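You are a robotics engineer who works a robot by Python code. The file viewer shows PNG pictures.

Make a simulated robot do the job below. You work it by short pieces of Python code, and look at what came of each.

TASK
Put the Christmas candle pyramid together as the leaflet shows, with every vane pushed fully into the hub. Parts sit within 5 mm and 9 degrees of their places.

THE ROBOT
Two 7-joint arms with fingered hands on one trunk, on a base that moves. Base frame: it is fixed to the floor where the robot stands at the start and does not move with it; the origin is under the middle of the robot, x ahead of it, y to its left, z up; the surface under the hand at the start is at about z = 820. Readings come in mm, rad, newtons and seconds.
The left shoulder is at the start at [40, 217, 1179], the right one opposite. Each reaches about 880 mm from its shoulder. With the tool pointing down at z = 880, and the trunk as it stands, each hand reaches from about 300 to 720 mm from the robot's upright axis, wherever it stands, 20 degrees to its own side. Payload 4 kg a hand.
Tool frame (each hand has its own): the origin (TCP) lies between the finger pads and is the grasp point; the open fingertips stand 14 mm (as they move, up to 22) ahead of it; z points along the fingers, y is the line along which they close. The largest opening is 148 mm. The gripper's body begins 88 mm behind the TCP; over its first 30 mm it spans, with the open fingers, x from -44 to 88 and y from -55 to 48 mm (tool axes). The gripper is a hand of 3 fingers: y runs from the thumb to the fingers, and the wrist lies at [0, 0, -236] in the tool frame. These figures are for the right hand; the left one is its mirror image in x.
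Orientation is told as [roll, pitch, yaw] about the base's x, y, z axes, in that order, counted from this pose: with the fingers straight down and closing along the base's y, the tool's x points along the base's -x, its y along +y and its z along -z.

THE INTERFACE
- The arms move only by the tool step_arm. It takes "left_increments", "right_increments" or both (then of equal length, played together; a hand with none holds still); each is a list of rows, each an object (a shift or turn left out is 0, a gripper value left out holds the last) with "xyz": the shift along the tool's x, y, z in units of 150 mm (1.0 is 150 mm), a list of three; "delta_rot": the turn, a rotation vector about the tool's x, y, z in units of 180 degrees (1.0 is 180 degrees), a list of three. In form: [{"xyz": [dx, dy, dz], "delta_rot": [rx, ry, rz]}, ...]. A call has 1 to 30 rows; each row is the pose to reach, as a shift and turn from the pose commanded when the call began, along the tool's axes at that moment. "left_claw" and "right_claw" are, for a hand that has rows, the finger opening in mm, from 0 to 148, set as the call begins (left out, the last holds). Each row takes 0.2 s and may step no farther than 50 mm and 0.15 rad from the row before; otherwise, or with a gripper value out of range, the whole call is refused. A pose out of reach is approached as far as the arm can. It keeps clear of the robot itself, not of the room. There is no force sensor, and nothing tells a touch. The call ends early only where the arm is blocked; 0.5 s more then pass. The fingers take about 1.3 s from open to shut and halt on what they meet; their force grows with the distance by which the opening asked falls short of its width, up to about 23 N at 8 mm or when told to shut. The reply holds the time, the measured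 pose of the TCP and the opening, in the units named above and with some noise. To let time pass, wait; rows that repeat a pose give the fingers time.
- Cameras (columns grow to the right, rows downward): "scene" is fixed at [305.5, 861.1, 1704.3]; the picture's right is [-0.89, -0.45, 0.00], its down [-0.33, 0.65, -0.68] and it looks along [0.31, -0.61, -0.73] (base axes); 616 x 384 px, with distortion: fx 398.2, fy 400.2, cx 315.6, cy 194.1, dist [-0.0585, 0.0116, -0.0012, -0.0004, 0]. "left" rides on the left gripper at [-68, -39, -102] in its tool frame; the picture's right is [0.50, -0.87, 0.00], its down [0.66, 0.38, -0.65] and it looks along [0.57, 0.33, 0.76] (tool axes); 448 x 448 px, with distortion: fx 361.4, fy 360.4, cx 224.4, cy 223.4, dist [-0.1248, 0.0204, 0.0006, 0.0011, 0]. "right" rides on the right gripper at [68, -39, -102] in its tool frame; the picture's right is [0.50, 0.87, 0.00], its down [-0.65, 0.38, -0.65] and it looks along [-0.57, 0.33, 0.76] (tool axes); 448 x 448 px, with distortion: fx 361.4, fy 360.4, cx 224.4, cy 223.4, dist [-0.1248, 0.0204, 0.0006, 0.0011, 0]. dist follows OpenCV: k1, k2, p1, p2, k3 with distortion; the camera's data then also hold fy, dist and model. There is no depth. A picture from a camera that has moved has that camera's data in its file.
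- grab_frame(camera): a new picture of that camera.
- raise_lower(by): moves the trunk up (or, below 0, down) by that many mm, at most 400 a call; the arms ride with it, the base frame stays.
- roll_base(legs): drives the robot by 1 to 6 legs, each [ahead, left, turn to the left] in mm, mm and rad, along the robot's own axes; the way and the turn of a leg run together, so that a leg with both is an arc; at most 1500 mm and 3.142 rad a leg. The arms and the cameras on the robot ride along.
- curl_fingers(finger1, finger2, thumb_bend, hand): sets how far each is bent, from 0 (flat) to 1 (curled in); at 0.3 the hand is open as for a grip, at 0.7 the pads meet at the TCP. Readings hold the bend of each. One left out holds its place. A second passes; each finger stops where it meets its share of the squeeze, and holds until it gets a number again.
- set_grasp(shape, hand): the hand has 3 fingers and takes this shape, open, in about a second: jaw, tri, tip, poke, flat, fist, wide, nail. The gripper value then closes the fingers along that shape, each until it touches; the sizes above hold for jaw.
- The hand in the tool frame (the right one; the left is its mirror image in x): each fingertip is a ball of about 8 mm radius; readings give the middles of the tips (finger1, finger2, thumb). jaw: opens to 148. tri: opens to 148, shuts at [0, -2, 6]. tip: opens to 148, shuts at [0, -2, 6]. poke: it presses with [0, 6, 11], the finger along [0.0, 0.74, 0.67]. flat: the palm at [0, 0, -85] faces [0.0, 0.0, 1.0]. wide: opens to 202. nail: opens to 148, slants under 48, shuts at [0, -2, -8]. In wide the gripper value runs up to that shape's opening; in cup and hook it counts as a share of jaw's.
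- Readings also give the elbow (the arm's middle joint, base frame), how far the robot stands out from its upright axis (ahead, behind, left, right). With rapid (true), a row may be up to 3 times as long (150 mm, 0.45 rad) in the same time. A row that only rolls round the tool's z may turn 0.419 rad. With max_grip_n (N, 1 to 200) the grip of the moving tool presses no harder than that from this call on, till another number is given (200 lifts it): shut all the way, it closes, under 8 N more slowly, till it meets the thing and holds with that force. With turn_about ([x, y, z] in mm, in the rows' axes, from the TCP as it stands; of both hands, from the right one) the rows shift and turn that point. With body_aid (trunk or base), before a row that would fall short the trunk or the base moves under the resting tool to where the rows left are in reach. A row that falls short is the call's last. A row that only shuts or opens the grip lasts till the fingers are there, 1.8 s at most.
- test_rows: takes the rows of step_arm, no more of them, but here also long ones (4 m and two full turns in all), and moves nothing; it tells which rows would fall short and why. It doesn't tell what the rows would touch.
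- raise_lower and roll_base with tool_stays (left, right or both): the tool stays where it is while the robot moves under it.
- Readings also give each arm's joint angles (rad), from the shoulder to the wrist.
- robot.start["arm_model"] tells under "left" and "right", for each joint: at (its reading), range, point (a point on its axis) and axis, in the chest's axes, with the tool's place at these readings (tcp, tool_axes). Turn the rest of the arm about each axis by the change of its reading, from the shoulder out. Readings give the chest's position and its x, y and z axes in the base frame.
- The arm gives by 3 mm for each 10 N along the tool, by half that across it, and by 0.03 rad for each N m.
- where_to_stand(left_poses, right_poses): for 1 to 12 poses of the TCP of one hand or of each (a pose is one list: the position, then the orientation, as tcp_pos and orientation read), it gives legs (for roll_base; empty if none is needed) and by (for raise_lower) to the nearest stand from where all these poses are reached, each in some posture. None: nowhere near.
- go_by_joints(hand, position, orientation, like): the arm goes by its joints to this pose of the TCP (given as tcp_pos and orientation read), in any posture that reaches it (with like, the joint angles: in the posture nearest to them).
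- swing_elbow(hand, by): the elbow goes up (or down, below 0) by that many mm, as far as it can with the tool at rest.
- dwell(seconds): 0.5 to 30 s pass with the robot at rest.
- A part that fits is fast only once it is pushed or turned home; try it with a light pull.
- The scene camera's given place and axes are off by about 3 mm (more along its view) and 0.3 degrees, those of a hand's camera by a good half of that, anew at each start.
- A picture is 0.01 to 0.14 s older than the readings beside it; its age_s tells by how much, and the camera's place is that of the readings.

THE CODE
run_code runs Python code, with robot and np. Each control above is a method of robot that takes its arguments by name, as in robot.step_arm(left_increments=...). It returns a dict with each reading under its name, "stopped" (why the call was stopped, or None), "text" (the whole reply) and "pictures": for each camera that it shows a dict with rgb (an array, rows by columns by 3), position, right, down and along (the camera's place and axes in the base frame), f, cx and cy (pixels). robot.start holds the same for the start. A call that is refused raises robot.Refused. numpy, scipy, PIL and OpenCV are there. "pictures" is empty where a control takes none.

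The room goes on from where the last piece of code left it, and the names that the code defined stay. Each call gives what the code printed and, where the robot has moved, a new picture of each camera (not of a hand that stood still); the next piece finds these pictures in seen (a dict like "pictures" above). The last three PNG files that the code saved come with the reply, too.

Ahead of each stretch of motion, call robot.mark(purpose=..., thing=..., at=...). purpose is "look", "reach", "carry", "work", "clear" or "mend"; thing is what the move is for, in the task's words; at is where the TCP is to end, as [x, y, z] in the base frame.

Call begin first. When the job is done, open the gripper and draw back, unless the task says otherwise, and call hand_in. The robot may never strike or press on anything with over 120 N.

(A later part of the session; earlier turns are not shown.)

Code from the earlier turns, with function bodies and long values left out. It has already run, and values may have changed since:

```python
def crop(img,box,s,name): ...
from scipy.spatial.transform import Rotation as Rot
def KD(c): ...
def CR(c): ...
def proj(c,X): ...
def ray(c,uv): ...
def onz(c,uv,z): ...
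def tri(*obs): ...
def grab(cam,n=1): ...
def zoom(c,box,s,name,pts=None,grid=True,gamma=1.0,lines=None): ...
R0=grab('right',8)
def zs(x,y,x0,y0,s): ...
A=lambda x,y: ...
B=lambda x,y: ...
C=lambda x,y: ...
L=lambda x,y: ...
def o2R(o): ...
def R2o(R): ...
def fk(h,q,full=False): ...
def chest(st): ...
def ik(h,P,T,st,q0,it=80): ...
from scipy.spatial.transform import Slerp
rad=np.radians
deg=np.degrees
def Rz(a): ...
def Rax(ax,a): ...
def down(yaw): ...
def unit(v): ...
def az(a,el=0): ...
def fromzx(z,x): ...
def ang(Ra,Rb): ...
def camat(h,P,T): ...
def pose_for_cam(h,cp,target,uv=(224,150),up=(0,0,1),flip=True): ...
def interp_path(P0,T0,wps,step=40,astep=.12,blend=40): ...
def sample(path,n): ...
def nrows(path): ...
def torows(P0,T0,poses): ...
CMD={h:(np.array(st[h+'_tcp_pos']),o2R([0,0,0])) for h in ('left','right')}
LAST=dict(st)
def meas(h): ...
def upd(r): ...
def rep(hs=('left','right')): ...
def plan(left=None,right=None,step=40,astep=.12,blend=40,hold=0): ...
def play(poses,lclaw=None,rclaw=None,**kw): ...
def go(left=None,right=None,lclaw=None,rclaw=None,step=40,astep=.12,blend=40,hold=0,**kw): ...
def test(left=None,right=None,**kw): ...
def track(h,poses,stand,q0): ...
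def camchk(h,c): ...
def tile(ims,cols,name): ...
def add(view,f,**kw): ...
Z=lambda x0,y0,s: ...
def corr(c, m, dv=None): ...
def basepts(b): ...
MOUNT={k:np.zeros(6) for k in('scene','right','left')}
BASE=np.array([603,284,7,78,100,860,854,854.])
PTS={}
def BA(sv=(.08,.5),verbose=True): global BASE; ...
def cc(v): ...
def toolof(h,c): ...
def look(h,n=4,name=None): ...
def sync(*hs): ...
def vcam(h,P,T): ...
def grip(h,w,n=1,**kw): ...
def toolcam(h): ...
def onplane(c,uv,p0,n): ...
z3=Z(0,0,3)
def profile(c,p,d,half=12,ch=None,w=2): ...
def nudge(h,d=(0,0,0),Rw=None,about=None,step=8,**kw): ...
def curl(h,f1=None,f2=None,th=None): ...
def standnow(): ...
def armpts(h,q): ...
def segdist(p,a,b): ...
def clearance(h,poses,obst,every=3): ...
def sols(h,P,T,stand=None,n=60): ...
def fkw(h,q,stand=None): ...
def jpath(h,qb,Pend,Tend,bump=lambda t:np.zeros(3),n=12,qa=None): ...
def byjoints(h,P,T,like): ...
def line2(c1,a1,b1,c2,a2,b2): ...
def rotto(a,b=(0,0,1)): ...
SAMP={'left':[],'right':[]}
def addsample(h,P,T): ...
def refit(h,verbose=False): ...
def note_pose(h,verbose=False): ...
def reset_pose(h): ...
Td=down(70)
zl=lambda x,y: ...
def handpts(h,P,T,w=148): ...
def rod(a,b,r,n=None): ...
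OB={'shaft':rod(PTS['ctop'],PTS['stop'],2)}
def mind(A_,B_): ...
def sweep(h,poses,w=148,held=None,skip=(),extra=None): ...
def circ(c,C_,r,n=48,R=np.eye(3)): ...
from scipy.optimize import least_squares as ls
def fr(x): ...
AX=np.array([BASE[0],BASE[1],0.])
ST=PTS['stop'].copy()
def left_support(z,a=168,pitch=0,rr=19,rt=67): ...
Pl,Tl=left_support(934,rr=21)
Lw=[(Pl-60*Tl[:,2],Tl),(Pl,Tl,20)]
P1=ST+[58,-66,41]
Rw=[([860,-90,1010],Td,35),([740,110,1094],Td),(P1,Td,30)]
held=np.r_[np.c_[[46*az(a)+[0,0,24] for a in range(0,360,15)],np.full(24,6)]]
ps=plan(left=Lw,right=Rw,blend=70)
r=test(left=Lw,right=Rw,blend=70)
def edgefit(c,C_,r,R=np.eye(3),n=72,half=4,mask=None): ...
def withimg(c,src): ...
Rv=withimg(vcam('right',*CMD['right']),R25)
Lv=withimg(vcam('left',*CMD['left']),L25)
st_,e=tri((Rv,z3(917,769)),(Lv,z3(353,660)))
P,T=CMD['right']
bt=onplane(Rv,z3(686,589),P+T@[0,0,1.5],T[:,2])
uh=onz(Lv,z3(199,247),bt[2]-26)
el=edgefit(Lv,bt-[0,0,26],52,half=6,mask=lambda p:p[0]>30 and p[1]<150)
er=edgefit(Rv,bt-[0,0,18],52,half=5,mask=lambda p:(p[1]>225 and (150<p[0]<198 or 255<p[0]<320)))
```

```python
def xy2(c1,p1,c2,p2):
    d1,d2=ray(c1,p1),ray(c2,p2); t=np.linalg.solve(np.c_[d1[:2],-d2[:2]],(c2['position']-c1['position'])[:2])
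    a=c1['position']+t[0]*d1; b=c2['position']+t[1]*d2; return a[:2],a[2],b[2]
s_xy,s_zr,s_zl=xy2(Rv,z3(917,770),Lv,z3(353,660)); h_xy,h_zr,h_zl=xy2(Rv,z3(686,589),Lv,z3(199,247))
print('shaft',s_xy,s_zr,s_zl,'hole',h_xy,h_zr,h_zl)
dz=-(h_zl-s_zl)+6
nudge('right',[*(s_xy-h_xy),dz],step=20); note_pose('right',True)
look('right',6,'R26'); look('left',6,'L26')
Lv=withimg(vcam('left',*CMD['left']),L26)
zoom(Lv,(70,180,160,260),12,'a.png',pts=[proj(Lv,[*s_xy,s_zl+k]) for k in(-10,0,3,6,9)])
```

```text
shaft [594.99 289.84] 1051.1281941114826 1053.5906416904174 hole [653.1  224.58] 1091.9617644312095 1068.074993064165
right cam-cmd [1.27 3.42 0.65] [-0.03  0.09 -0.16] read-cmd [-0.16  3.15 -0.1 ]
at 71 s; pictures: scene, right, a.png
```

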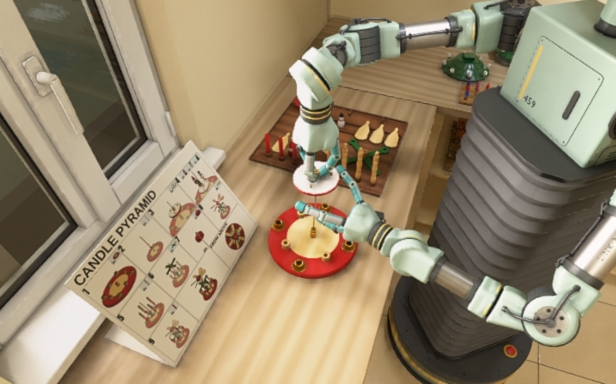

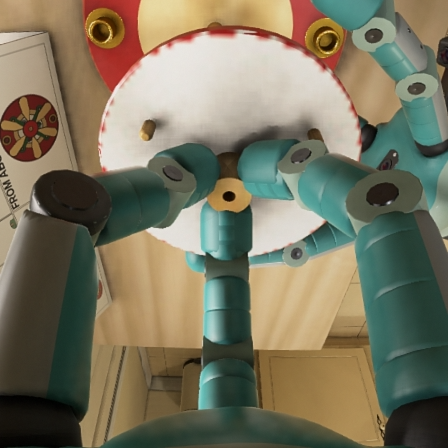

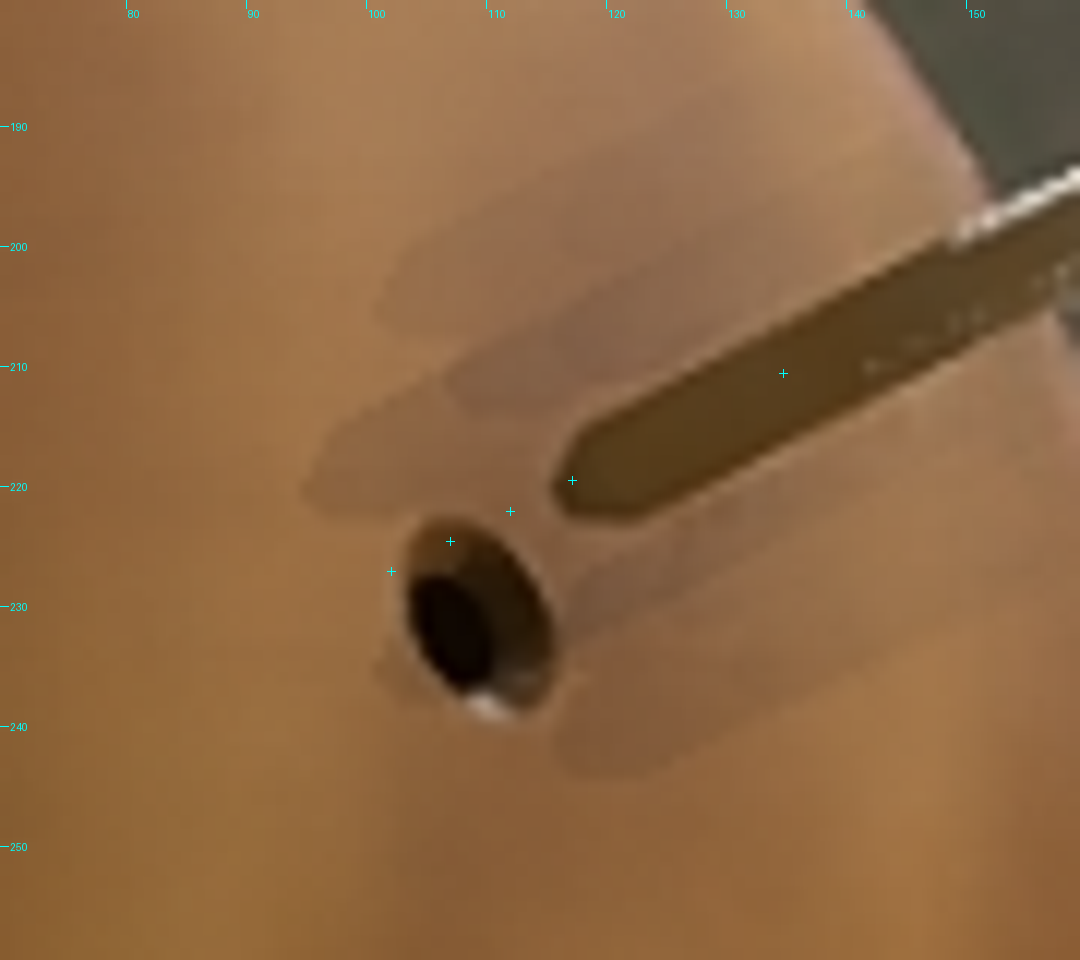

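```python
SAMP['right']=SAMP['right'][:-2]; refit('right')
upd(robot.dwell(seconds=1.0)); print(meas('right')[0]-CMD['right'][0],toolof('right',grab('right'))[0]-CMD['right'][0])
look('left',6,'L27'); Lv=withimg(vcam('left',*CMD['left']),L27)
zoom(Lv,(85,200,145,250),12,'a.png',pts=[proj(Lv,[*s_xy,s_zl+k]) for k in(-10,0,3,6,9)])
```

```text
[ 1.14  1.95 -0.7 ] [1.42 3.29 0.2 ]
at 72 s; pictures: scene, a.png
```

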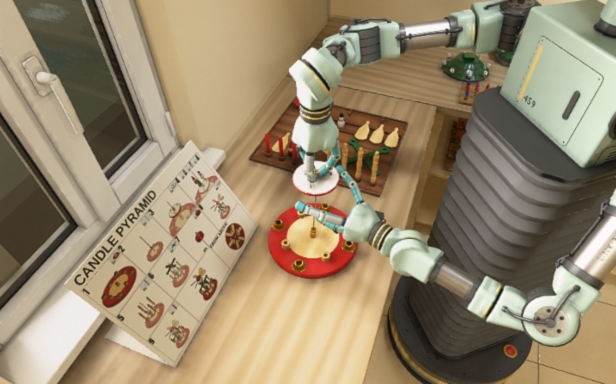

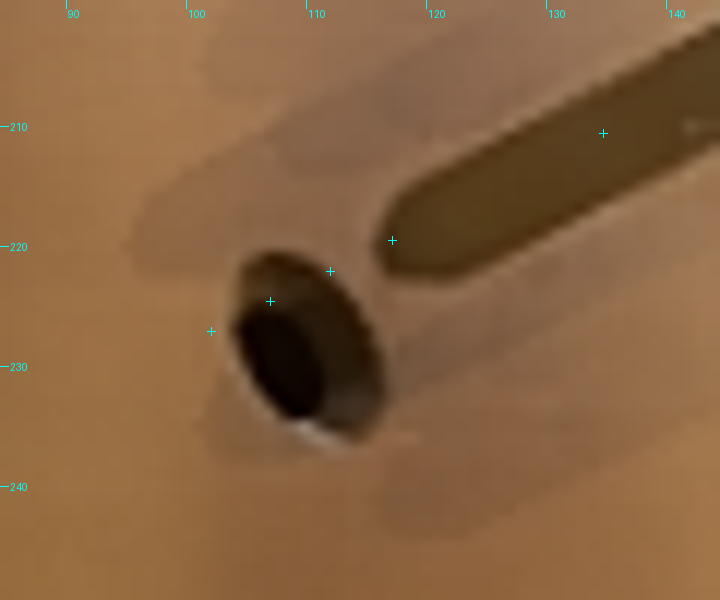

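```python
def fit_under(c,huv,z0,mask,r=52.5):
    C0=onz(c,huv,z0)
    for half in (7,3):
        E=edgefit(c,C0,r,n=120,half=half,mask=mask)
        def f(x):
            Cc=onz(c,huv,x[0]); n=unit([x[1],x[2],1]); return np.r_[[np.linalg.norm(onplane(c,p,Cc,n)-Cc)-r for p in E],x[1]*20,x[2]*20]
        s=ls(f,[C0[2],0,0],loss='soft_l1',f_scale=.3); C0=onz(c,huv,s.x[0])
    return C0,s.x[1:],np.median(np.abs(s.fun)),E
La=withimg(Lv,L25)
a,na,ea,Ea=fit_under(La,z3(199,247),1068,lambda p:p[0]>30 and p[1]<160 and p[0]-p[1]>-45)
hu=Z(85,200,12)(310,349)
b,nb,eb,Eb=fit_under(Lv,hu,1059,lambda p:(p[0]-hu[0])*.85-(p[1]-hu[1])*.5>-5 and p[0]>25)
print(a,na*57,ea,b,nb*57,eb); print('moved',b-a,'wanted',s_xy-h_xy,dz)
tile([zoom(La,(0,0,240,380),3,None,pts=Ea),zoom(Lv,(0,0,240,380),3,None,pts=Eb)],2,'a.png')
```

```text
[ 655.54  224.22 1069.44] [0.68 0.68] 0.2006948782831195 [ 598.95  293.39 1062.44] [0.49 1.4 ] 0.11318876969993852
moved [-56.58  69.17  -7.  ] wanted [-58.11  65.27] -8.484351373747586
at 72 s; pictures: a.png
```

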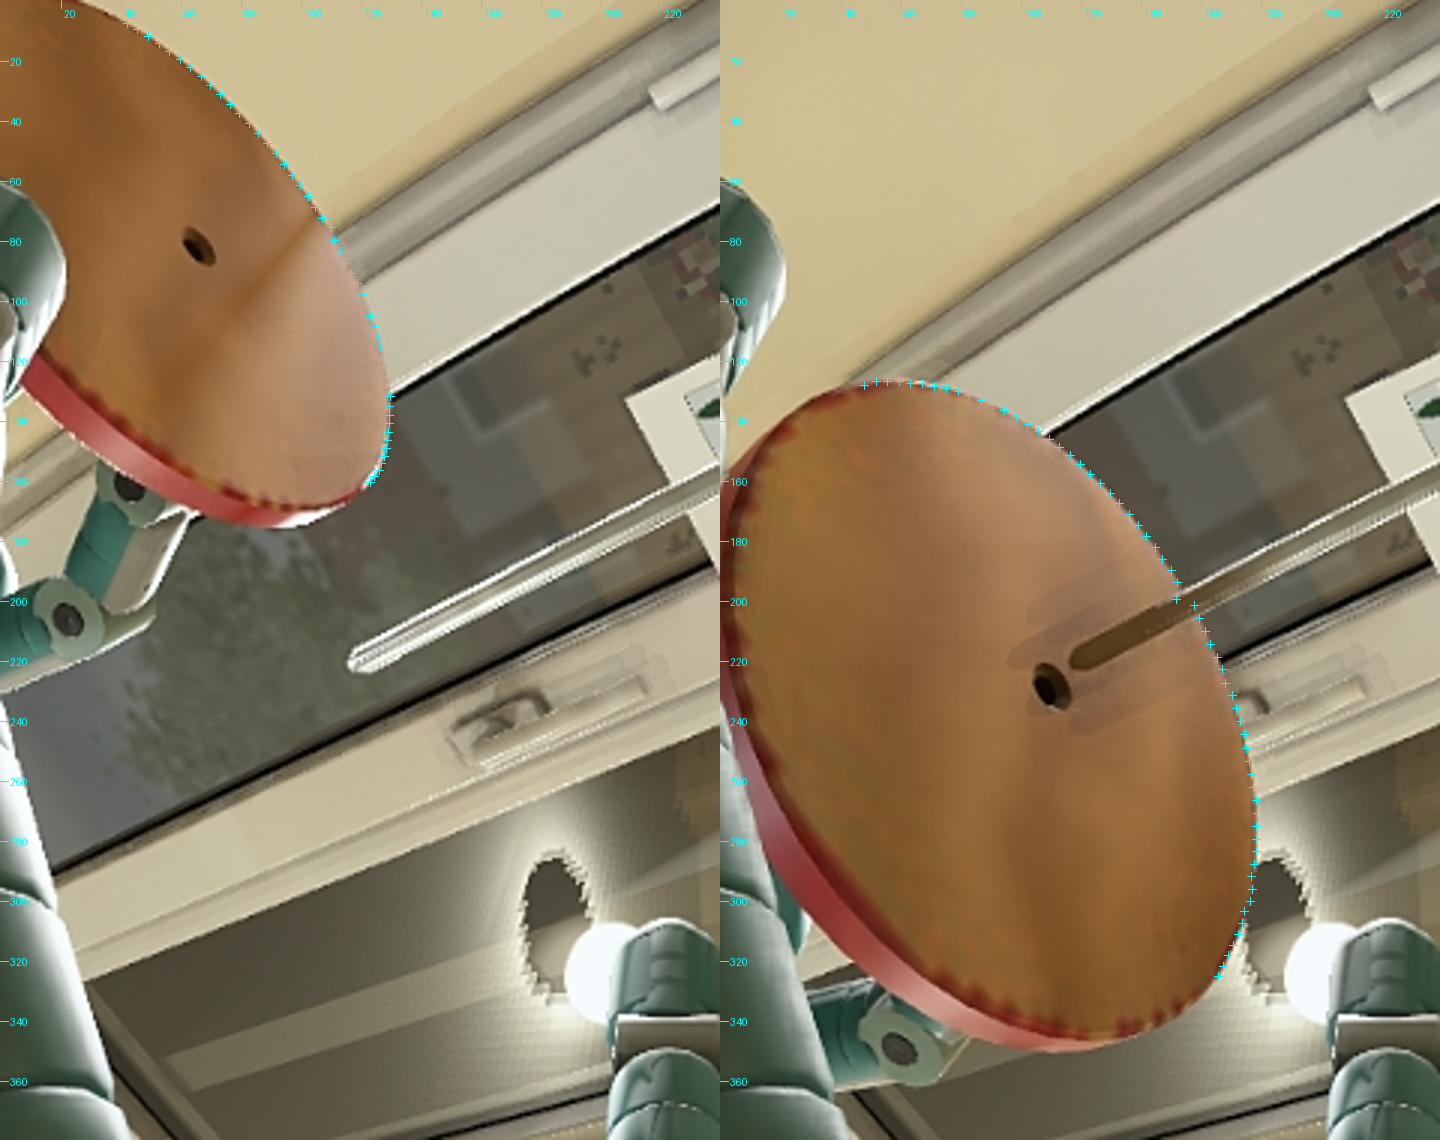

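```python
P,T=CMD['right']
go(right=[(P+[-2.1,-2.6,-2],T,3),(P+[-2.1,-2.6,-7.5],T,3)],blend=1)
look('left',6,'L28'); Lv=withimg(Lv,L28); print(meas('right')[0]-CMD['right'][0])
zoom(Lv,(90,195,150,245),12,'a.png',pts=[proj(Lv,[*s_xy,s_zl+k]) for k in(-10,0,3,6,9)])
```

```text
[-0.56  0.85 -1.4 ]
at 74 s; pictures: scene, right, a.png
```

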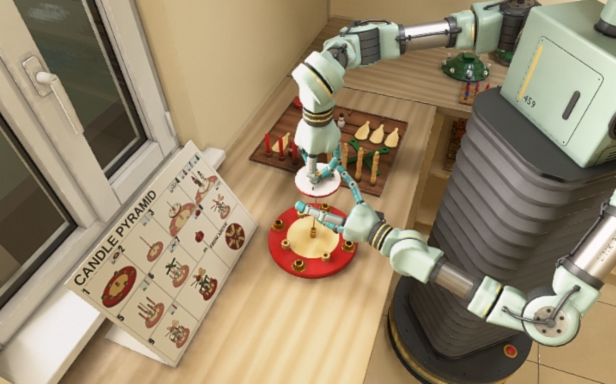

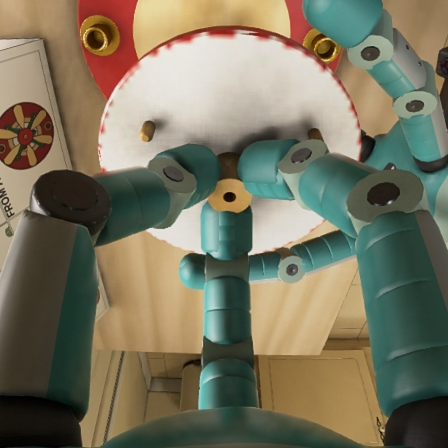

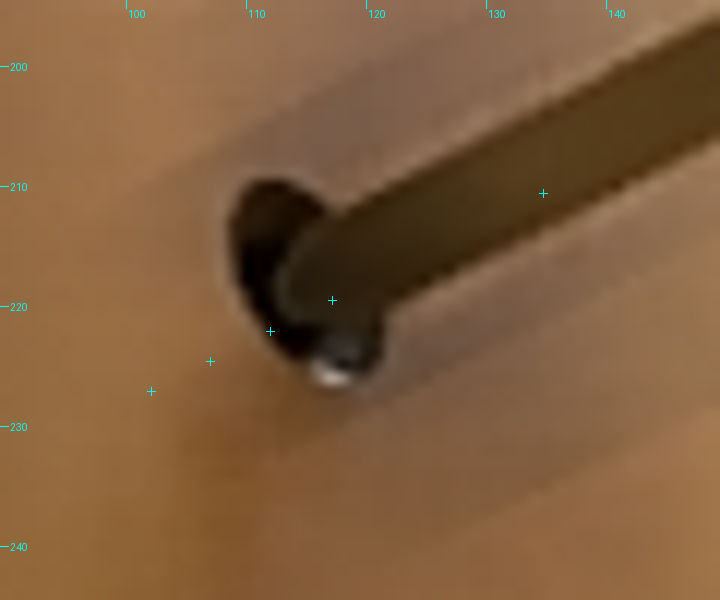

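```python
P,T=CMD['right']; print(P)
go(right=[(P+[1.5,.6,-5],T,2.5),(P+[9.5,2,-14],T,4),(P+[10,2,-34],T,7)],blend=2); print(meas('right')[0]-CMD['right'][0],LAST['right_fingertips'])
look('right',4,'R29'); look('left',4,'L29')
tile([zoom(R29,(160,130,300,270),4,None),zoom(L29,(90,110,230,250),4,None)],2,'a.png')
```

```text
[ 592.96  287.35 1076.9 ]
[-0.76  0.45 -0.5 ] [[10.2, 7.1, 4.0], [-10.6, 5.7, 6.1], [-0.5, -11.8, 4.4]]
at 76 s; pictures: scene, right, a.png
```

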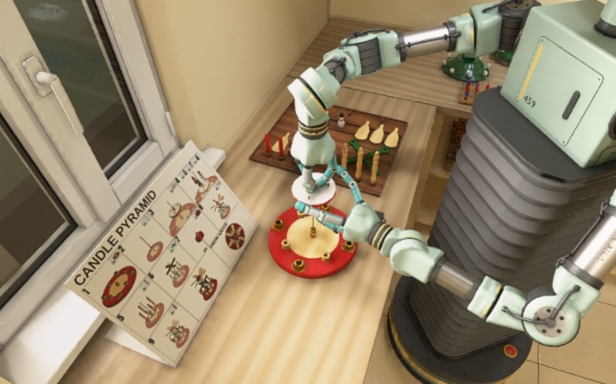

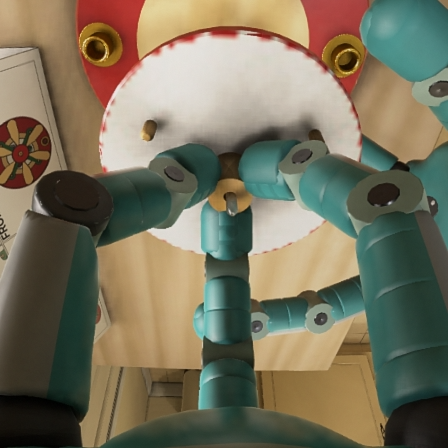

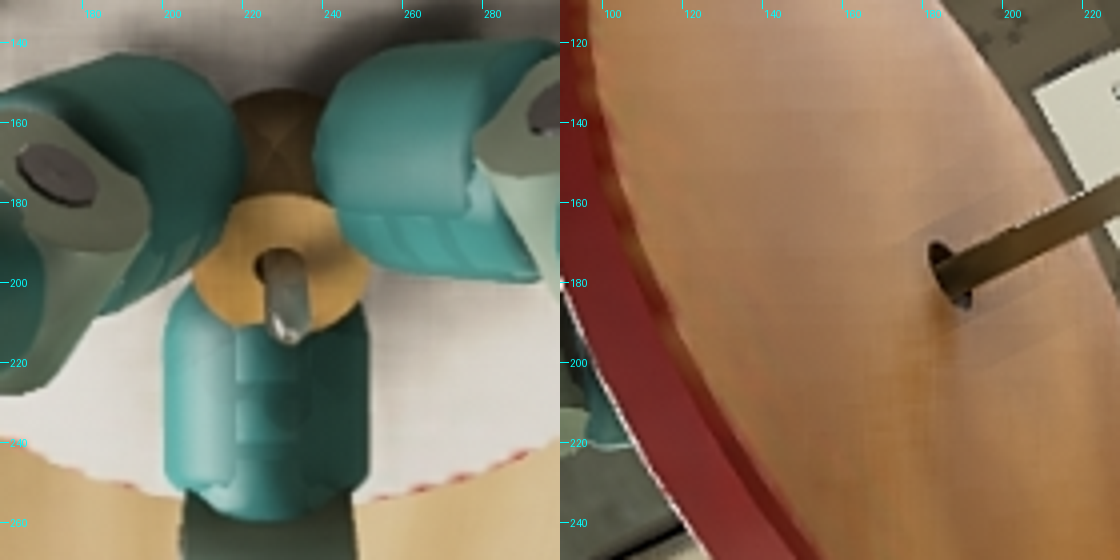

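```python
Pc=np.array([605.6,290.7,0])
Rw=[(Pc+[-1,-.5,1036],down(105),12),(Pc+[0,0,1018],down(138),12),(Pc+[0,0,971.5],down(138),12)]
Lw=[(CMD['left'][0]+[0,0,2],CMD['left'][1])]
ps=plan(right=Rw,left=Lw,astep=.2,blend=8)
print([round(mind(handpts('left',*a,[148,148,116]),handpts('right',*b,10))) for a,b in zip(ps['left'],ps['right'])], mind(handpts('left',*ps['left'][-1],[148,148,116]),handpts('right',*ps['right'][-1],34)))
ps=plan(right=Rw,left=Lw,astep=.14,blend=8)
r=test(right=Rw,left=Lw,astep=.14,blend=8)
if 'every row' in r['text']:
    robot.mark(purpose='carry',thing='turntable disc',at=Rw[-1][0].tolist())
    play(ps); rep(); print(LAST['right_fingertips'])
    look('right',4,'R30'); look('left',4,'L30'); zoom(L30,(150,0,448,260),3,'a.png')
```

```text
[25, 22, 20, 21, 24, 29, 35, 35, 35, 27, 16, 13] 11.747051631845384
14 rows: every row is in reach
left fingertips at the last pose, as now bent (base frame): [[571.0, 226.0, 1044.0], [600.0, 365.0, 1044.0], [585.0, 295.0, 937.0]]
right fingertips at the last pose, as now bent (base frame): [[610.0, 278.0, 966.0], [594.0, 294.0, 965.0], [614.0, 300.0, 966.0]]
left tcp [ 579.6  295.9 1001.8] err [ 1.12 -0.49 -1.15] rot err [0.07 0.01 0.09] w 110.5 q [0.654, 0.375, -1.129, 1.559, -2.737, -0.021, -2.8]
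right tcp [606.9 291.2 971.4] err [ 1.3  0.5 -0.1] rot err [-0.04 -0.04 -0.2 ] w 10.6 q [1.079, 0.271, -0.93, 1.306, 1.843, -2.37, -1.513]
t 80.7 base [115.1, -37.3, 0.791] chest [119.4, -33.4, 1299.2]
[[11.4, 6.8, 5.1], [-10.0, 6.5, 4.9], [-0.5, -11.8, 4.4]]
at 81 s; pictures: scene, right, a.png
```

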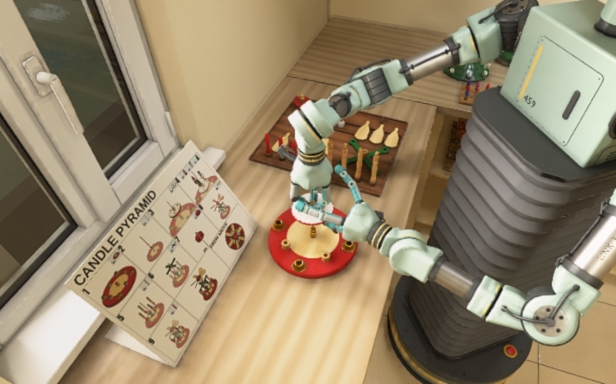

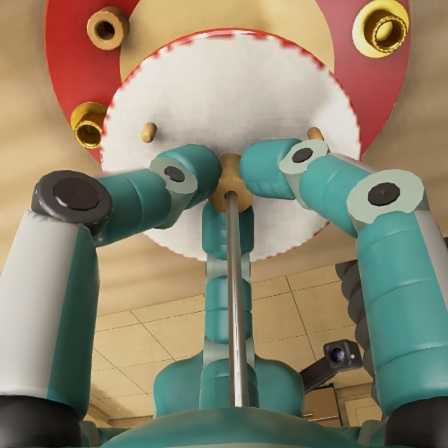

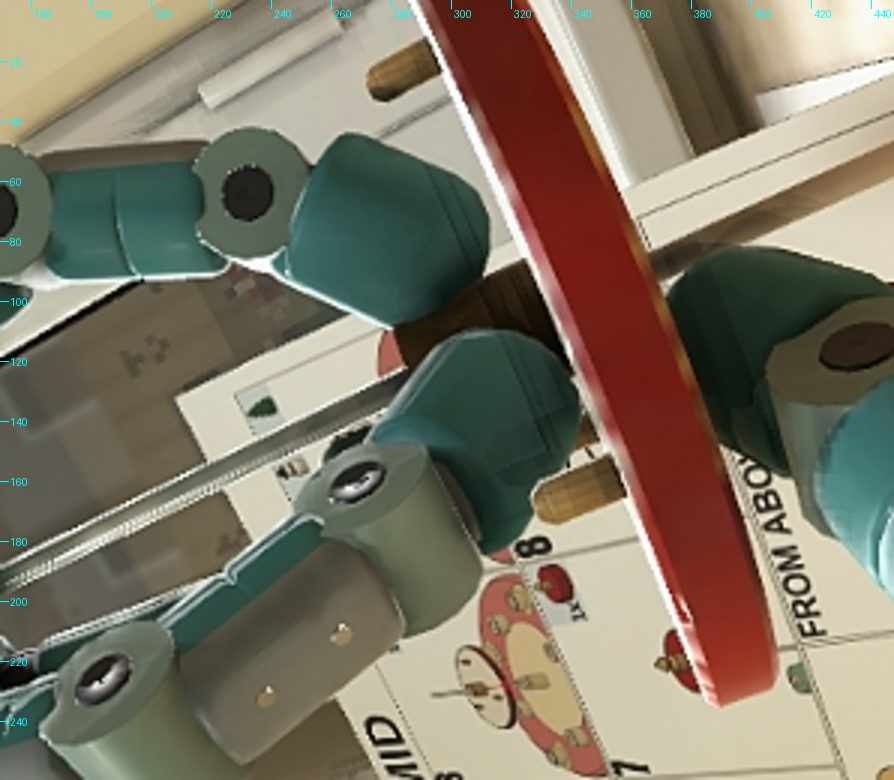

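```python
robot.mark(purpose='carry',thing='turntable disc',at=(CMD['left'][0]-[0,0,75]).tolist())
grip('right',36)
Rw=[(CMD['right'][0]+[0,0,125],CMD['right'][1],25)]
Lw=[(CMD['left'][0]+[0,0,-74],CMD['left'][1],10)]
ps=plan(right=Rw,left=Lw)
print([round(mind(handpts('left',*a,[148,148,116]),handpts('right',*b,36))) for a,b in zip(ps['left'],ps['right'])])
play(ps); rep(); print(LAST['left_fingertips'])
look('right',4,'R31'); look('left',4,'L31'); zoom(L31,(220,0,448,260),3,'a.png')
```

```text
right width 35.2 [[21.2, 12.8, 5.4], [-23.0, 12.9, 7.0], [0.2, -26.0, 6.1]] [0.6, 0.6, 0.6] t 82.5
[21, 35, 36, 41, 52, 68, 89, 110, 117]
left tcp [580.7 295.7 929.4] err [ 2.22 -0.69  0.45] rot err [-0.01 -0.09  0.09] w 111.7 q [0.618, 0.314, -1.197, 1.304, -2.702, -0.284, -2.745]
right tcp [ 605.1  290.5 1096.2] err [-0.5 -0.2 -0.3] rot err [-0.04 -0.04 -0.2 ] w 35.9 q [1.398, 0.337, -1.129, 1.346, 2.248, -2.438, -1.319]
t 85.4 base [115.1, -37.3, 0.791] chest [121.5, -34.5, 1299.4]
[[-71.7, 40.8, 6.2], [71.3, 41.5, 6.0], [-0.2, -63.9, 4.3]]
at 86 s; pictures: scene, right, left, a.png
```

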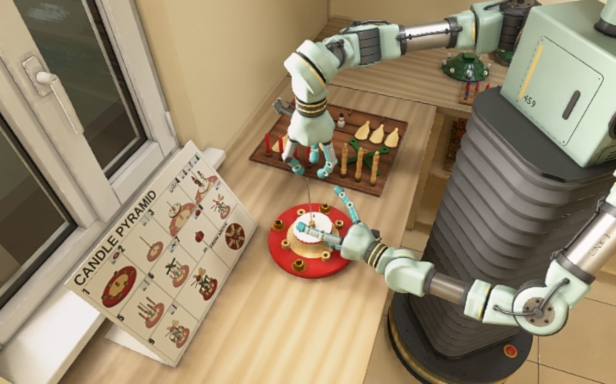

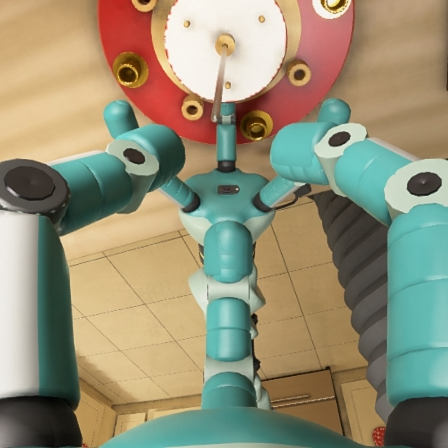

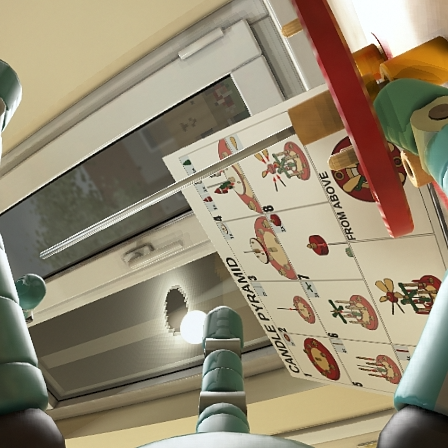

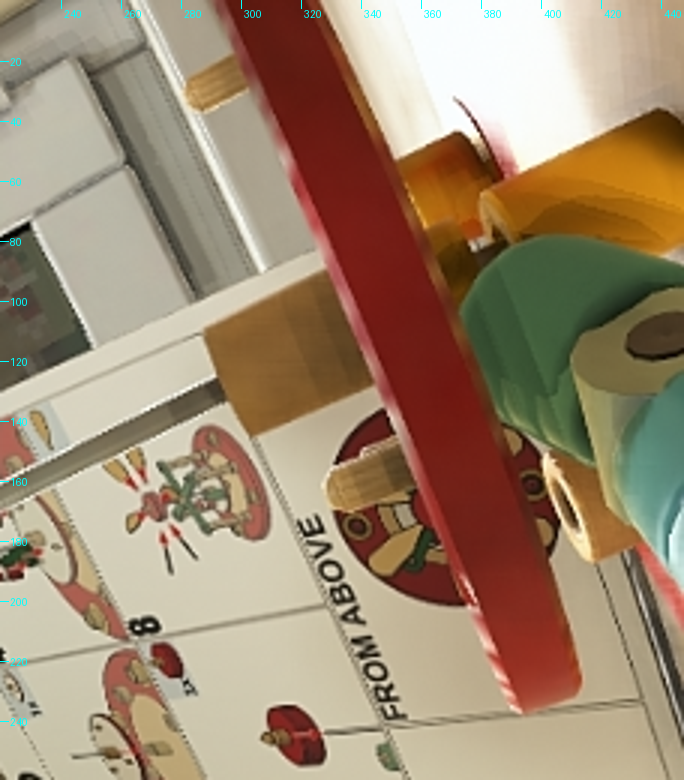

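```python
P,T=CMD['left']
Po,To=pose_for_cam('left',AX+az(163)*275+[0,0,985],AX+[0,0,900],uv=(224,175),flip=False); print(Po,To[:,2],Po+To@[71,41,6])
Lw=[(P+[0,0,-3],T,3),(P+[0,0,-3]-50*T[:,2],T,12),(P-95*T[:,2]+[0,0,15],T,25),(Po,To)]
OB['disc']=np.r_[np.c_[[AX+46*az(a)+[0,0,874] for a in range(0,360,12)],np.full(30,5)]]
for k in 'abcd':
    OB['ps_'+k]=rod(PTS['ps_'+k]-[0,0,12],PTS['ps_'+k]-[0,0,9],11); OB['cs_'+k]=rod(PTS['cs_'+k]-[0,0,12],PTS['cs_'+k]-[0,0,9],11)
ps=plan(left=Lw,blend=12); sweep('left',ps['left'][6:],[148,148,112]); print([round((handpts('left',*p,[148,148,112])@[0,0,1,-1]).min()) for p in ps['left']])
r=test(left=Lw,blend=12)
```

```text
[456.41 336.39 938.03] [ 0.92 -0.28  0.27] [483.46 328.06 860.85]
closest [('cs_c', (np.float64(19.5), 0)), ('ps_d', (np.float64(30.4), 0)), ('disc', (np.float64(34.8), 0)), ('ps_a', (np.float64(76.3), 0)), ('cs_d', (np.float64(81.5), 13))] of 21
[844, 842, 842, 842, 842, 844, 852, 859, 859, 861, 863, 866, 870, 875, 875, 871, 866, 862, 857, 852, 847, 843, 838, 834, 830, 826, 825]
27 rows: every row is in reach
left fingertips at the last pose, as now bent (base frame): [[473.0, 406.0, 980.0], [485.0, 328.0, 861.0], [438.0, 285.0, 970.0]]
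at 86 s; pictures: scene
```

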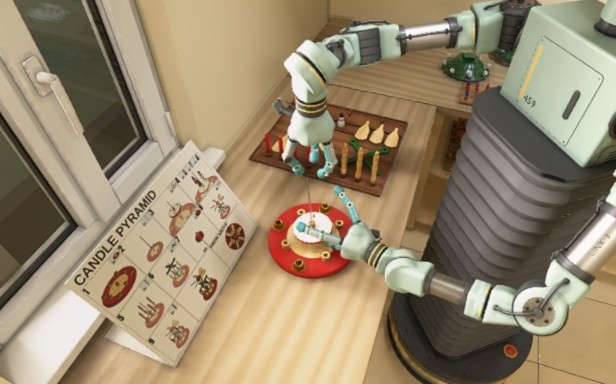

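```python
Po,To=pose_for_cam('left',AX+az(163)*285+[0,0,1005],AX+[0,0,900],uv=(224,185),flip=False); print(Po,To[:,2],Po+To@[71,41,6])
Lw[-1]=(Po,To); ps=plan(left=Lw,blend=12); print([round((handpts('left',*p,[148,148,112])@[0,0,1,-1]).min()) for p in ps['left']])
robot.mark(purpose='clear',thing='turntable disc',at=Po.tolist())
play(ps); rep(['left']); note_pose('left',True)
look('right',6,'R32'); look('left',6,'L32')
zoom(R32,(90,0,370,160),5,'a.png'); zoom(L32,(90,0,360,310),4,'b.png',pts=[proj(L32,PTS[k]) for k in ('ps_a','ps_b','ps_c','ps_d','cs_a','cs_b','cs_c','cs_d')])
```

```text
[445.65 339.68 954.95] [ 0.93 -0.28  0.25] [470.77 331.94 877.06]
[844, 842, 842, 842, 842, 844, 852, 860, 861, 863, 866, 870, 875, 880, 884, 881, 878, 874, 871, 867, 864, 860, 857, 854, 851, 849, 848]
left tcp [447.  339.1 954.3] err [ 1.35 -0.58 -0.65] rot err [0.03 0.12 0.06] w 113.1 q [0.747, 0.627, -1.62, 1.41, -2.072, -0.981, -0.703]
t 91.4 base [115.1, -37.3, 0.791] chest [119.5, -34.1, 1299.0]
left cam-cmd [ 0.71 -0.51 -0.54] [-0.    0.22  0.19] read-cmd [ 1.35 -0.58 -0.65]
at 91 s; pictures: scene, left, a.png, b.png
```

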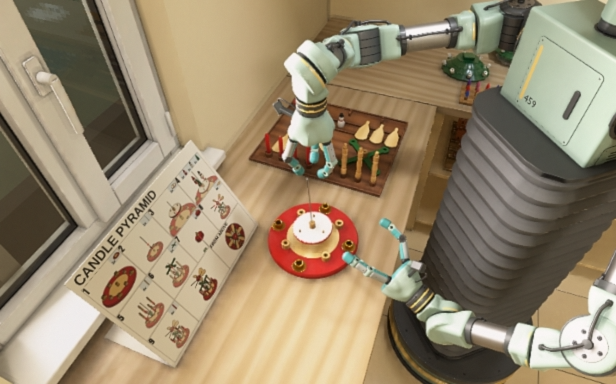

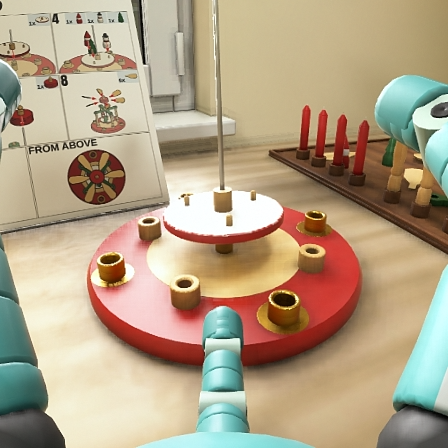

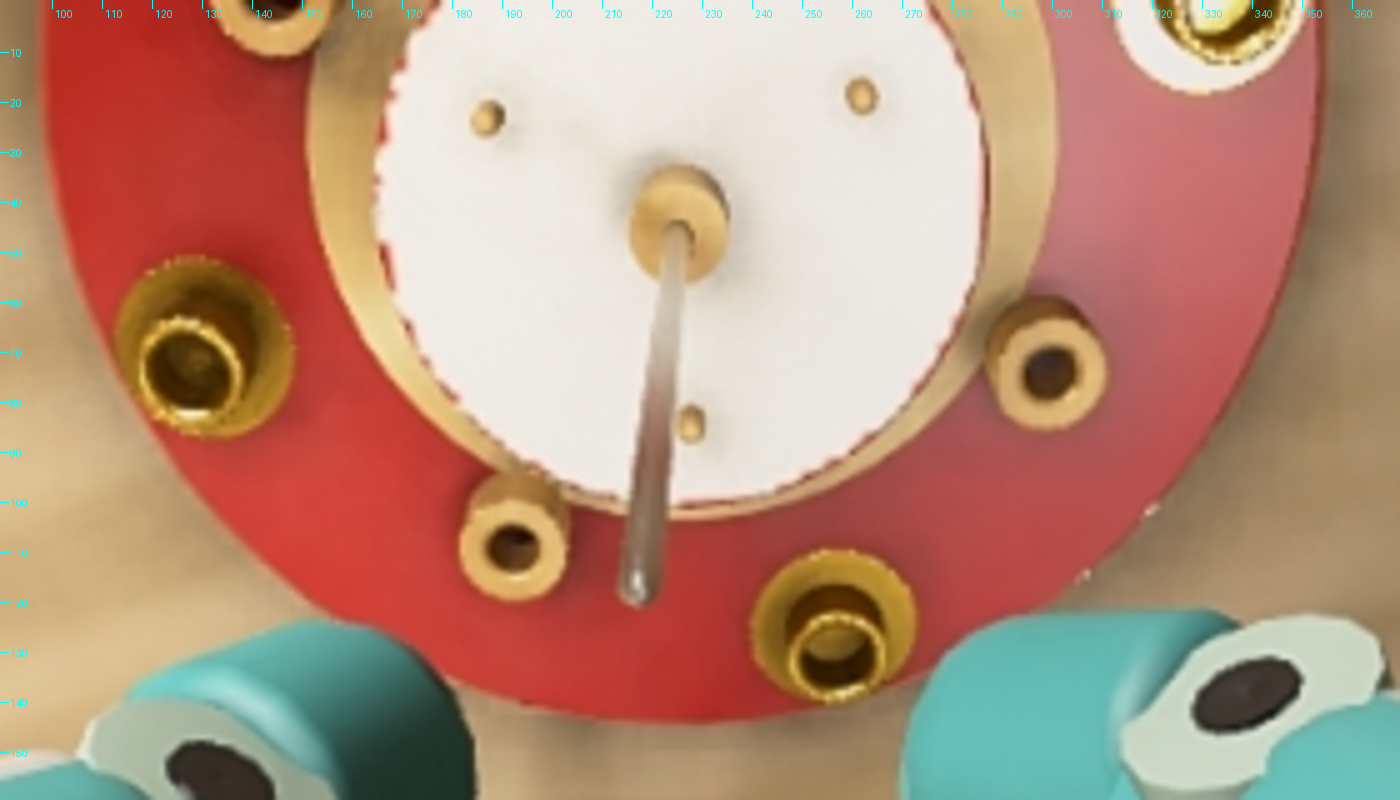

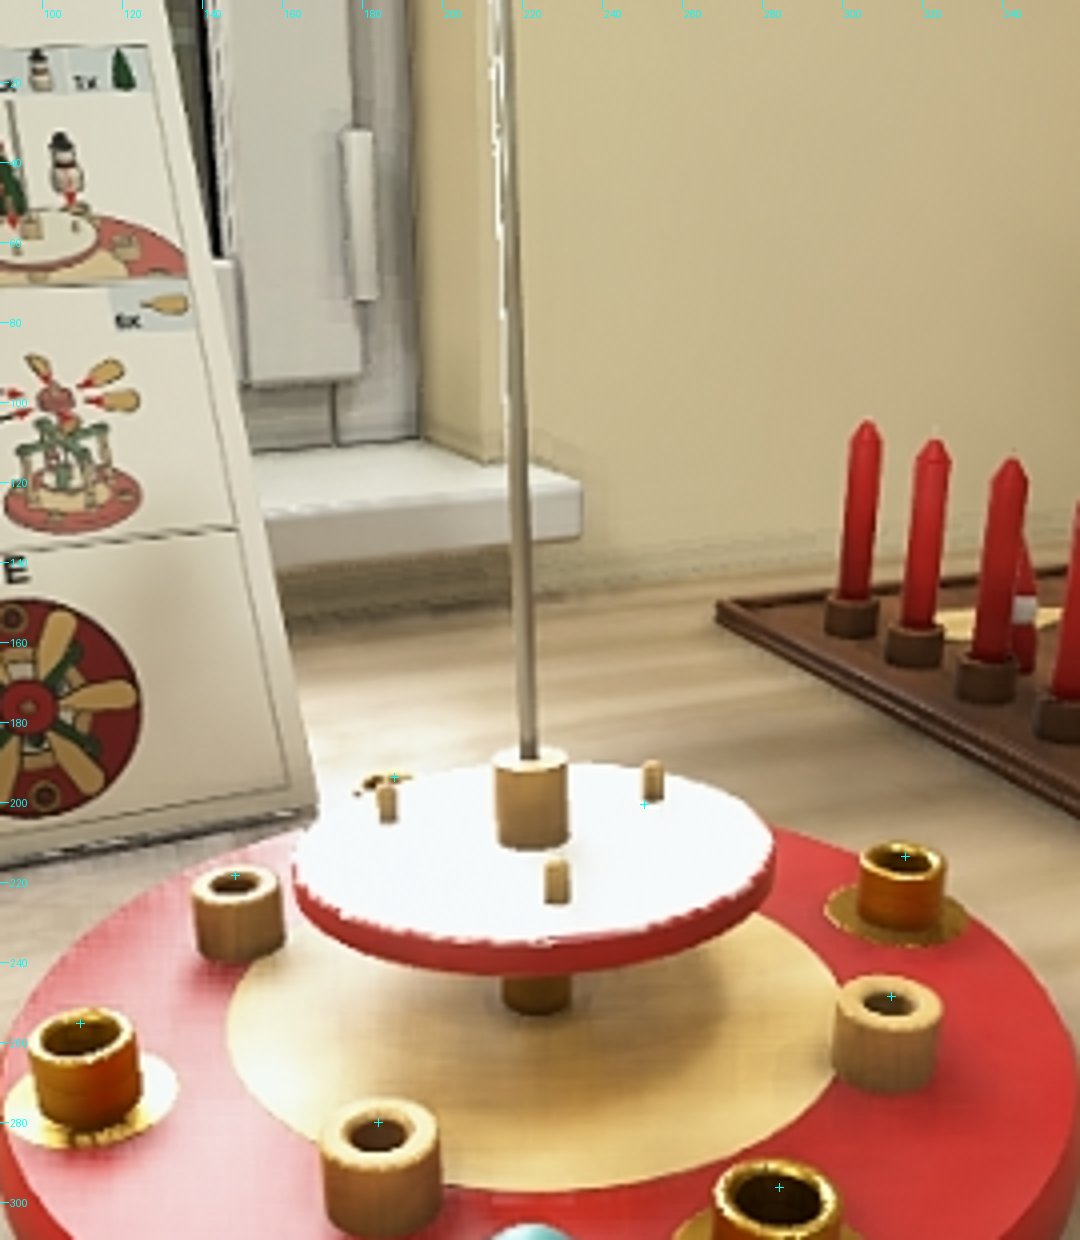

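```python
add('R32',Z(90,0,5),cs_d=(190,370),ps_d=(513,548),cs_c=(837,657),ps_a=(1050,369),pgA=(691,428),pgB=(485,120),pgC=(861,97),dboss=(679,233))
add('L32',Z(90,0,4),ps_c=(235,881),cs_d=(81,1033),ps_d=(379,1131),ps_a=(888,1001),cs_a=(903,859),cs_c=(777,1195),pgA=(556,863),pgB=(386,787),pgC=(653,764),dboss=(529,756))
BA(sv=(.12,1.0),verbose=False); print(BASE,MOUNT)
AX=np.array([BASE[0],BASE[1],0.])
for k in('pgA','pgB','pgC','dboss'):
    d=PTS[k]-AX; print(k,PTS[k],np.linalg.norm(d[:2]).round(1),deg(np.arctan2(d[1],d[0])).round())
st_=onz(cc('R32'),Z(90,0,5)(637,588),1052.4); print('shaft top',st_)
tile([zoom(R24,(240,215,365,385),5,None,gamma=.7),zoom(R0,(55,205,105,260),14,None)],2,'a.png')
```

```text
[605.47 291.06   6.91  78.17  99.95 859.28 852.99 853.09] {'scene': array([ 0.34,  0.07,  0.3 , -1.33,  1.52,  6.25]), 'right': array([ 0.12, -0.05, -0.22, -1.65,  1.68, -1.88]), 'left': array([ 0.07, -0.06, -0.02, -0.04,  0.14,  0.66])}
pgA [572.37 297.04 887.17] 33.6 170.0
pgB [628.86 318.92 883.41] 36.4 50.0
pgC [619.7  259.14 885.45] 35.0 -66.0
dboss [607.4  291.79 895.62] 2.1 21.0
shaft top [ 617.15  293.92 1052.4 ]
at 91 s; pictures: a.png
```

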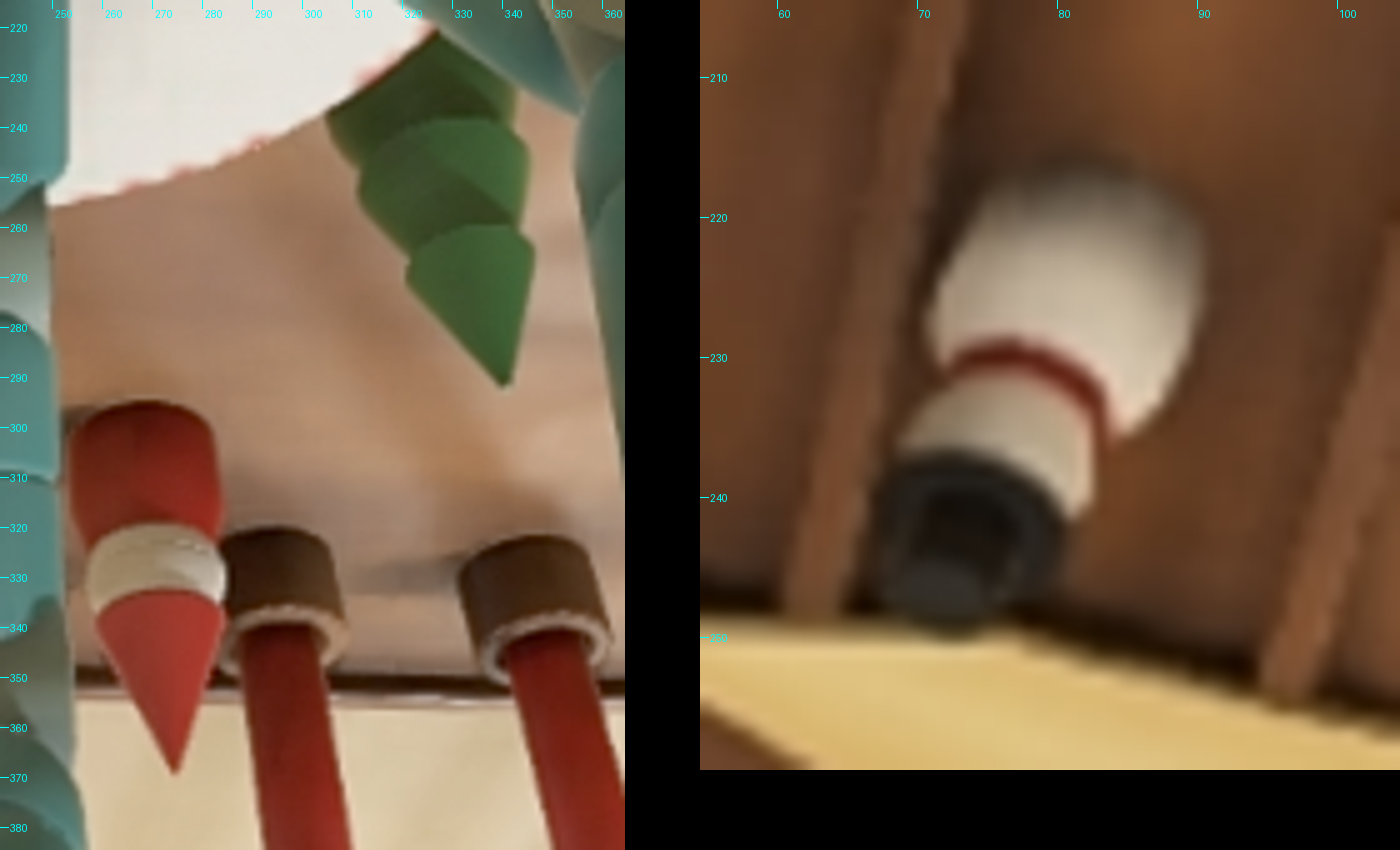

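```python
robot.mark(purpose='reach',thing='Santa figure',at=[823,22,851])
r=upd(robot.roll_base(legs=[[66,97,-0.128]],tool_stays='left'))
reset_pose('right'); reset_pose('left'); rep()
def tilted(yaw,th=17,side=90):
    # world-up leans toward tool direction `side` (deg) by th
    return down(yaw)@Rax(az(side-90),-th)
cd=(PTS['cand4']-PTS['cand3']); cd=unit([cd[0],cd[1],0])*47
c21=cc('R21')
for nm,p in (('cand4',(560,835)),('cand2',(853,851)),('cand1',(992,862)),('post4',(1190,871))): print(nm,onz(c21,z3(*p),840))
print(PTS['cand4'],PTS['cand3'],PTS['post4'],PTS['santa'],PTS['tree'],PTS['snow'])
```

```text
left tcp [444.1 341.6 955.3] err [ 0.03  0.69 -0.73] rot err [ 0.01 -0.04  0.01] w 113.1 q [0.513, 0.625, -1.477, 1.682, -1.915, -0.803, -1.218]
right tcp [ 627.3  345.8 1097.9] err [-0.41  0.97  0.62] rot err [ 0.01 -0.04 -0.07] w 35.9 q [1.398, 0.335, -1.129, 1.342, 2.246, -2.438, -1.321]
t 94.6 base [101.3, 78.0, 0.662] chest [104.4, 82.9, 1299.4]
cand4 [887.78  54.47 840.  ]
cand2 [795.37  46.86 840.  ]
cand1 [748.75  45.26 840.  ]
post4 [679.05  40.07 840.  ]
[887.59  59.72 919.51] [839.78  55.87 919.03] [678.03  40.82 954.98] [823.68  22.3  881.69] [812.53 -67.02 881.41] [ 742.72 -190.41  873.66]
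at 95 s; pictures: scene, right
```

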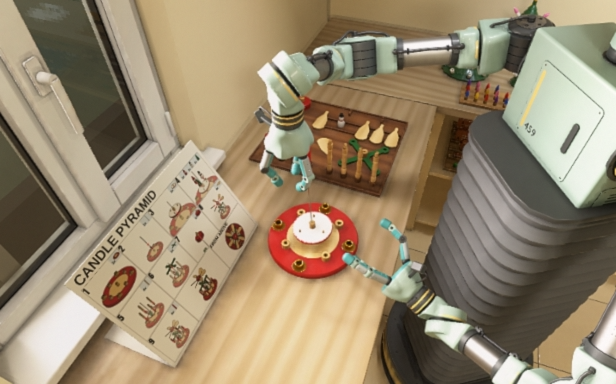

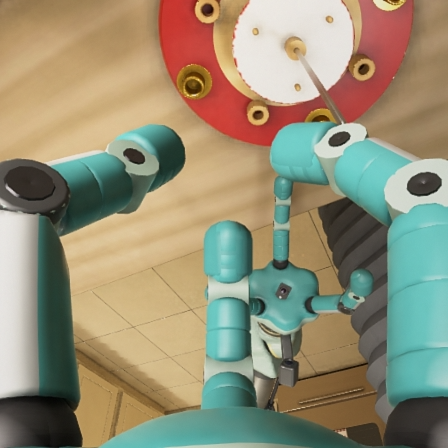

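```python
CANDS={4:(887.6,59),3:(840.8,54.8),2:(794.3,50.5),1:(747.8,46.4)}
for i,p in CANDS.items():
    OB['cand%d'%i]=rod([*p,835],[*p,917],6.5); OB['csk%d'%i]=np.array([[*p,829,11]])
OB['tree']=np.r_[rod([812.5,-67,835],[812.5,-67,855],10),rod([812.5,-67,862],[812.5,-67,878],6)]
OB['snow']=np.r_[rod([742.7,-190.4,836],[742.7,-190.4,842],11.5),rod([742.7,-190.4,855],[742.7,-190.4,867],8)]
OB['shaft']=rod(AX+[1,0,870],[617,294,1052],2)
def gripP(C_,T): return np.array(C_)-T@[0,0,5.7]
def bestyaw(C_,w,sides=(90,210),skip=(),yaws=range(-180,180,10),th=17,h='right'):
    out=[]
    for side in sides:
        for y in yaws:
            T=tilted(y,th,side); P=gripP(C_,T)
            d=min((min(mind(handpts(h,P+[0,0,k],T,w),o) for k in(0,15,30,50,75)),n) for n,o in OB.items() if n not in skip and np.linalg.norm(o[0,:2]-P[:2])<200)
            q,e,ea=ik(h,P,T,standnow(),[1.1,1,-1.1,1.3,1.9,-1.9,-rad(y+20)])
            out.append((round(d[0],1),d[1],side,y,round(e,1),round(q[3],2),round(q[6],2),T[:,2].round(2).tolist()))
    out.sort(key=lambda x:-x[0]); return out
SANTA=np.array([823.7,22.2,845.])
for o in bestyaw(SANTA,31)[:12]: print(o)
```

```text
(np.float64(5.3), 'csk3', 90, -170, np.float64(0.3), np.float64(0.86), np.float64(2.78), [0.05, -0.29, -0.96])
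(np.float64(5.3), 'csk3', 210, -50, np.float64(0.3), np.float64(0.86), np.float64(0.68), [0.05, -0.29, -0.96])
(np.float64(1.9), 'cand2', 90, -160, np.float64(0.2), np.float64(0.96), np.float64(2.66), [0.1, -0.27, -0.96])
(np.float64(1.9), 'cand2', 210, -40, np.float64(0.2), np.float64(0.96), np.float64(0.56), [0.1, -0.27, -0.96])
(np.float64(1.2), 'csk3', 90, -180, np.float64(0.0), np.float64(0.73), np.float64(2.88), [0.0, -0.29, -0.96])
(np.float64(1.2), 'csk3', 210, -60, np.float64(0.0), np.float64(0.73), np.float64(0.79), [0.0, -0.29, -0.96])
(np.float64(1.0), 'cand3', 90, 10, np.float64(0.0), np.float64(0.83), np.float64(-0.89), [-0.05, 0.29, -0.96])
(np.float64(1.0), 'cand3', 210, 130, np.float64(0.2), np.float64(0.83), np.float64(-2.97), [-0.05, 0.29, -0.96])
(np.float64(-0.7), 'cand2', 90, 90, np.float64(23.1), np.float64(0.1), np.float64(-2.4), [-0.29, 0.0, -0.96])
(np.float64(-0.7), 'cand2', 210, -150, np.float64(23.1), np.float64(0.1), np.float64(1.79), [-0.29, -0.0, -0.96])
(np.float64(-1.5), 'cand3', 90, -70, np.float64(0.0), np.float64(1.34), np.float64(1.0), [0.27, 0.1, -0.96])
(np.float64(-1.5), 'cand3', 210, 50, np.float64(0.0), np.float64(1.34), np.float64(-1.1), [0.27, 0.1, -0.96])
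at 95 s; pictures: none, as the robot has not moved
```

```python
Tg=tilted(-50,17,210); Pg=gripP(SANTA,Tg)
def viaT(Ta,Tb,t,yawa,yawb): 
    # turn by the stated yaws (so long turns keep their sense), blend the rest
    Ea=down(yawa).T@Ta; Eb=down(yawb).T@Tb
    return down(yawa+(yawb-yawa)*t)@Slerp([0,1],Rot.from_matrix([Ea,Eb]))(t).as_matrix()
T0=CMD['right'][1]
Rw=[([720,230,1085],viaT(T0,Tg,.35,131,-50)),([805,80,1020],viaT(T0,Tg,.8,131,-50)),(Pg+[0,0,115],Tg),(Pg+[0,0,62],Tg,20)]
r=test(right=Rw,astep=.14); ps=plan(right=Rw,astep=.14); sweep('right',ps['right'],31)
if 'every row' in r['text']:
    robot.mark(purpose='reach',thing='Santa figure',at=Pg.tolist())
    play(ps,rclaw=31); rep(['right']); note_pose('right',True)
    look('right',6,'R33'); zoom(R33,(60,0,400,260),4,'a.png',pts=[proj(R33,[823.7,22.2,z]) for z in(826,845,881.7)]+[proj(R33,[*CANDS[i],919]) for i in(2,3)])
```

```text
27 rows: right hand would fall short: row 24, 25, 26, 27 (row 24: joint 7 at its end (1 is at the shoulder); short by 7.0 mm and 2.391 rad; another posture of the arm reaches the last pose; with body_aid the robot looks for a place from which the rows are in reach)
right fingertips at the last pose, as now bent (base frame): [[820.0, 46.0, 898.0], [848.0, 14.0, 910.0], [804.0, 5.0, 910.0]]
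closest [('cand3', (np.float64(7.0), 25)), ('cand2', (np.float64(8.3), 26)), ('shaft', (np.float64(35.4), 1)), ('cand4', (np.float64(36.7), 26)), ('cand1', (np.float64(46.6), 26))] of 27
at 95 s; pictures: scene
```

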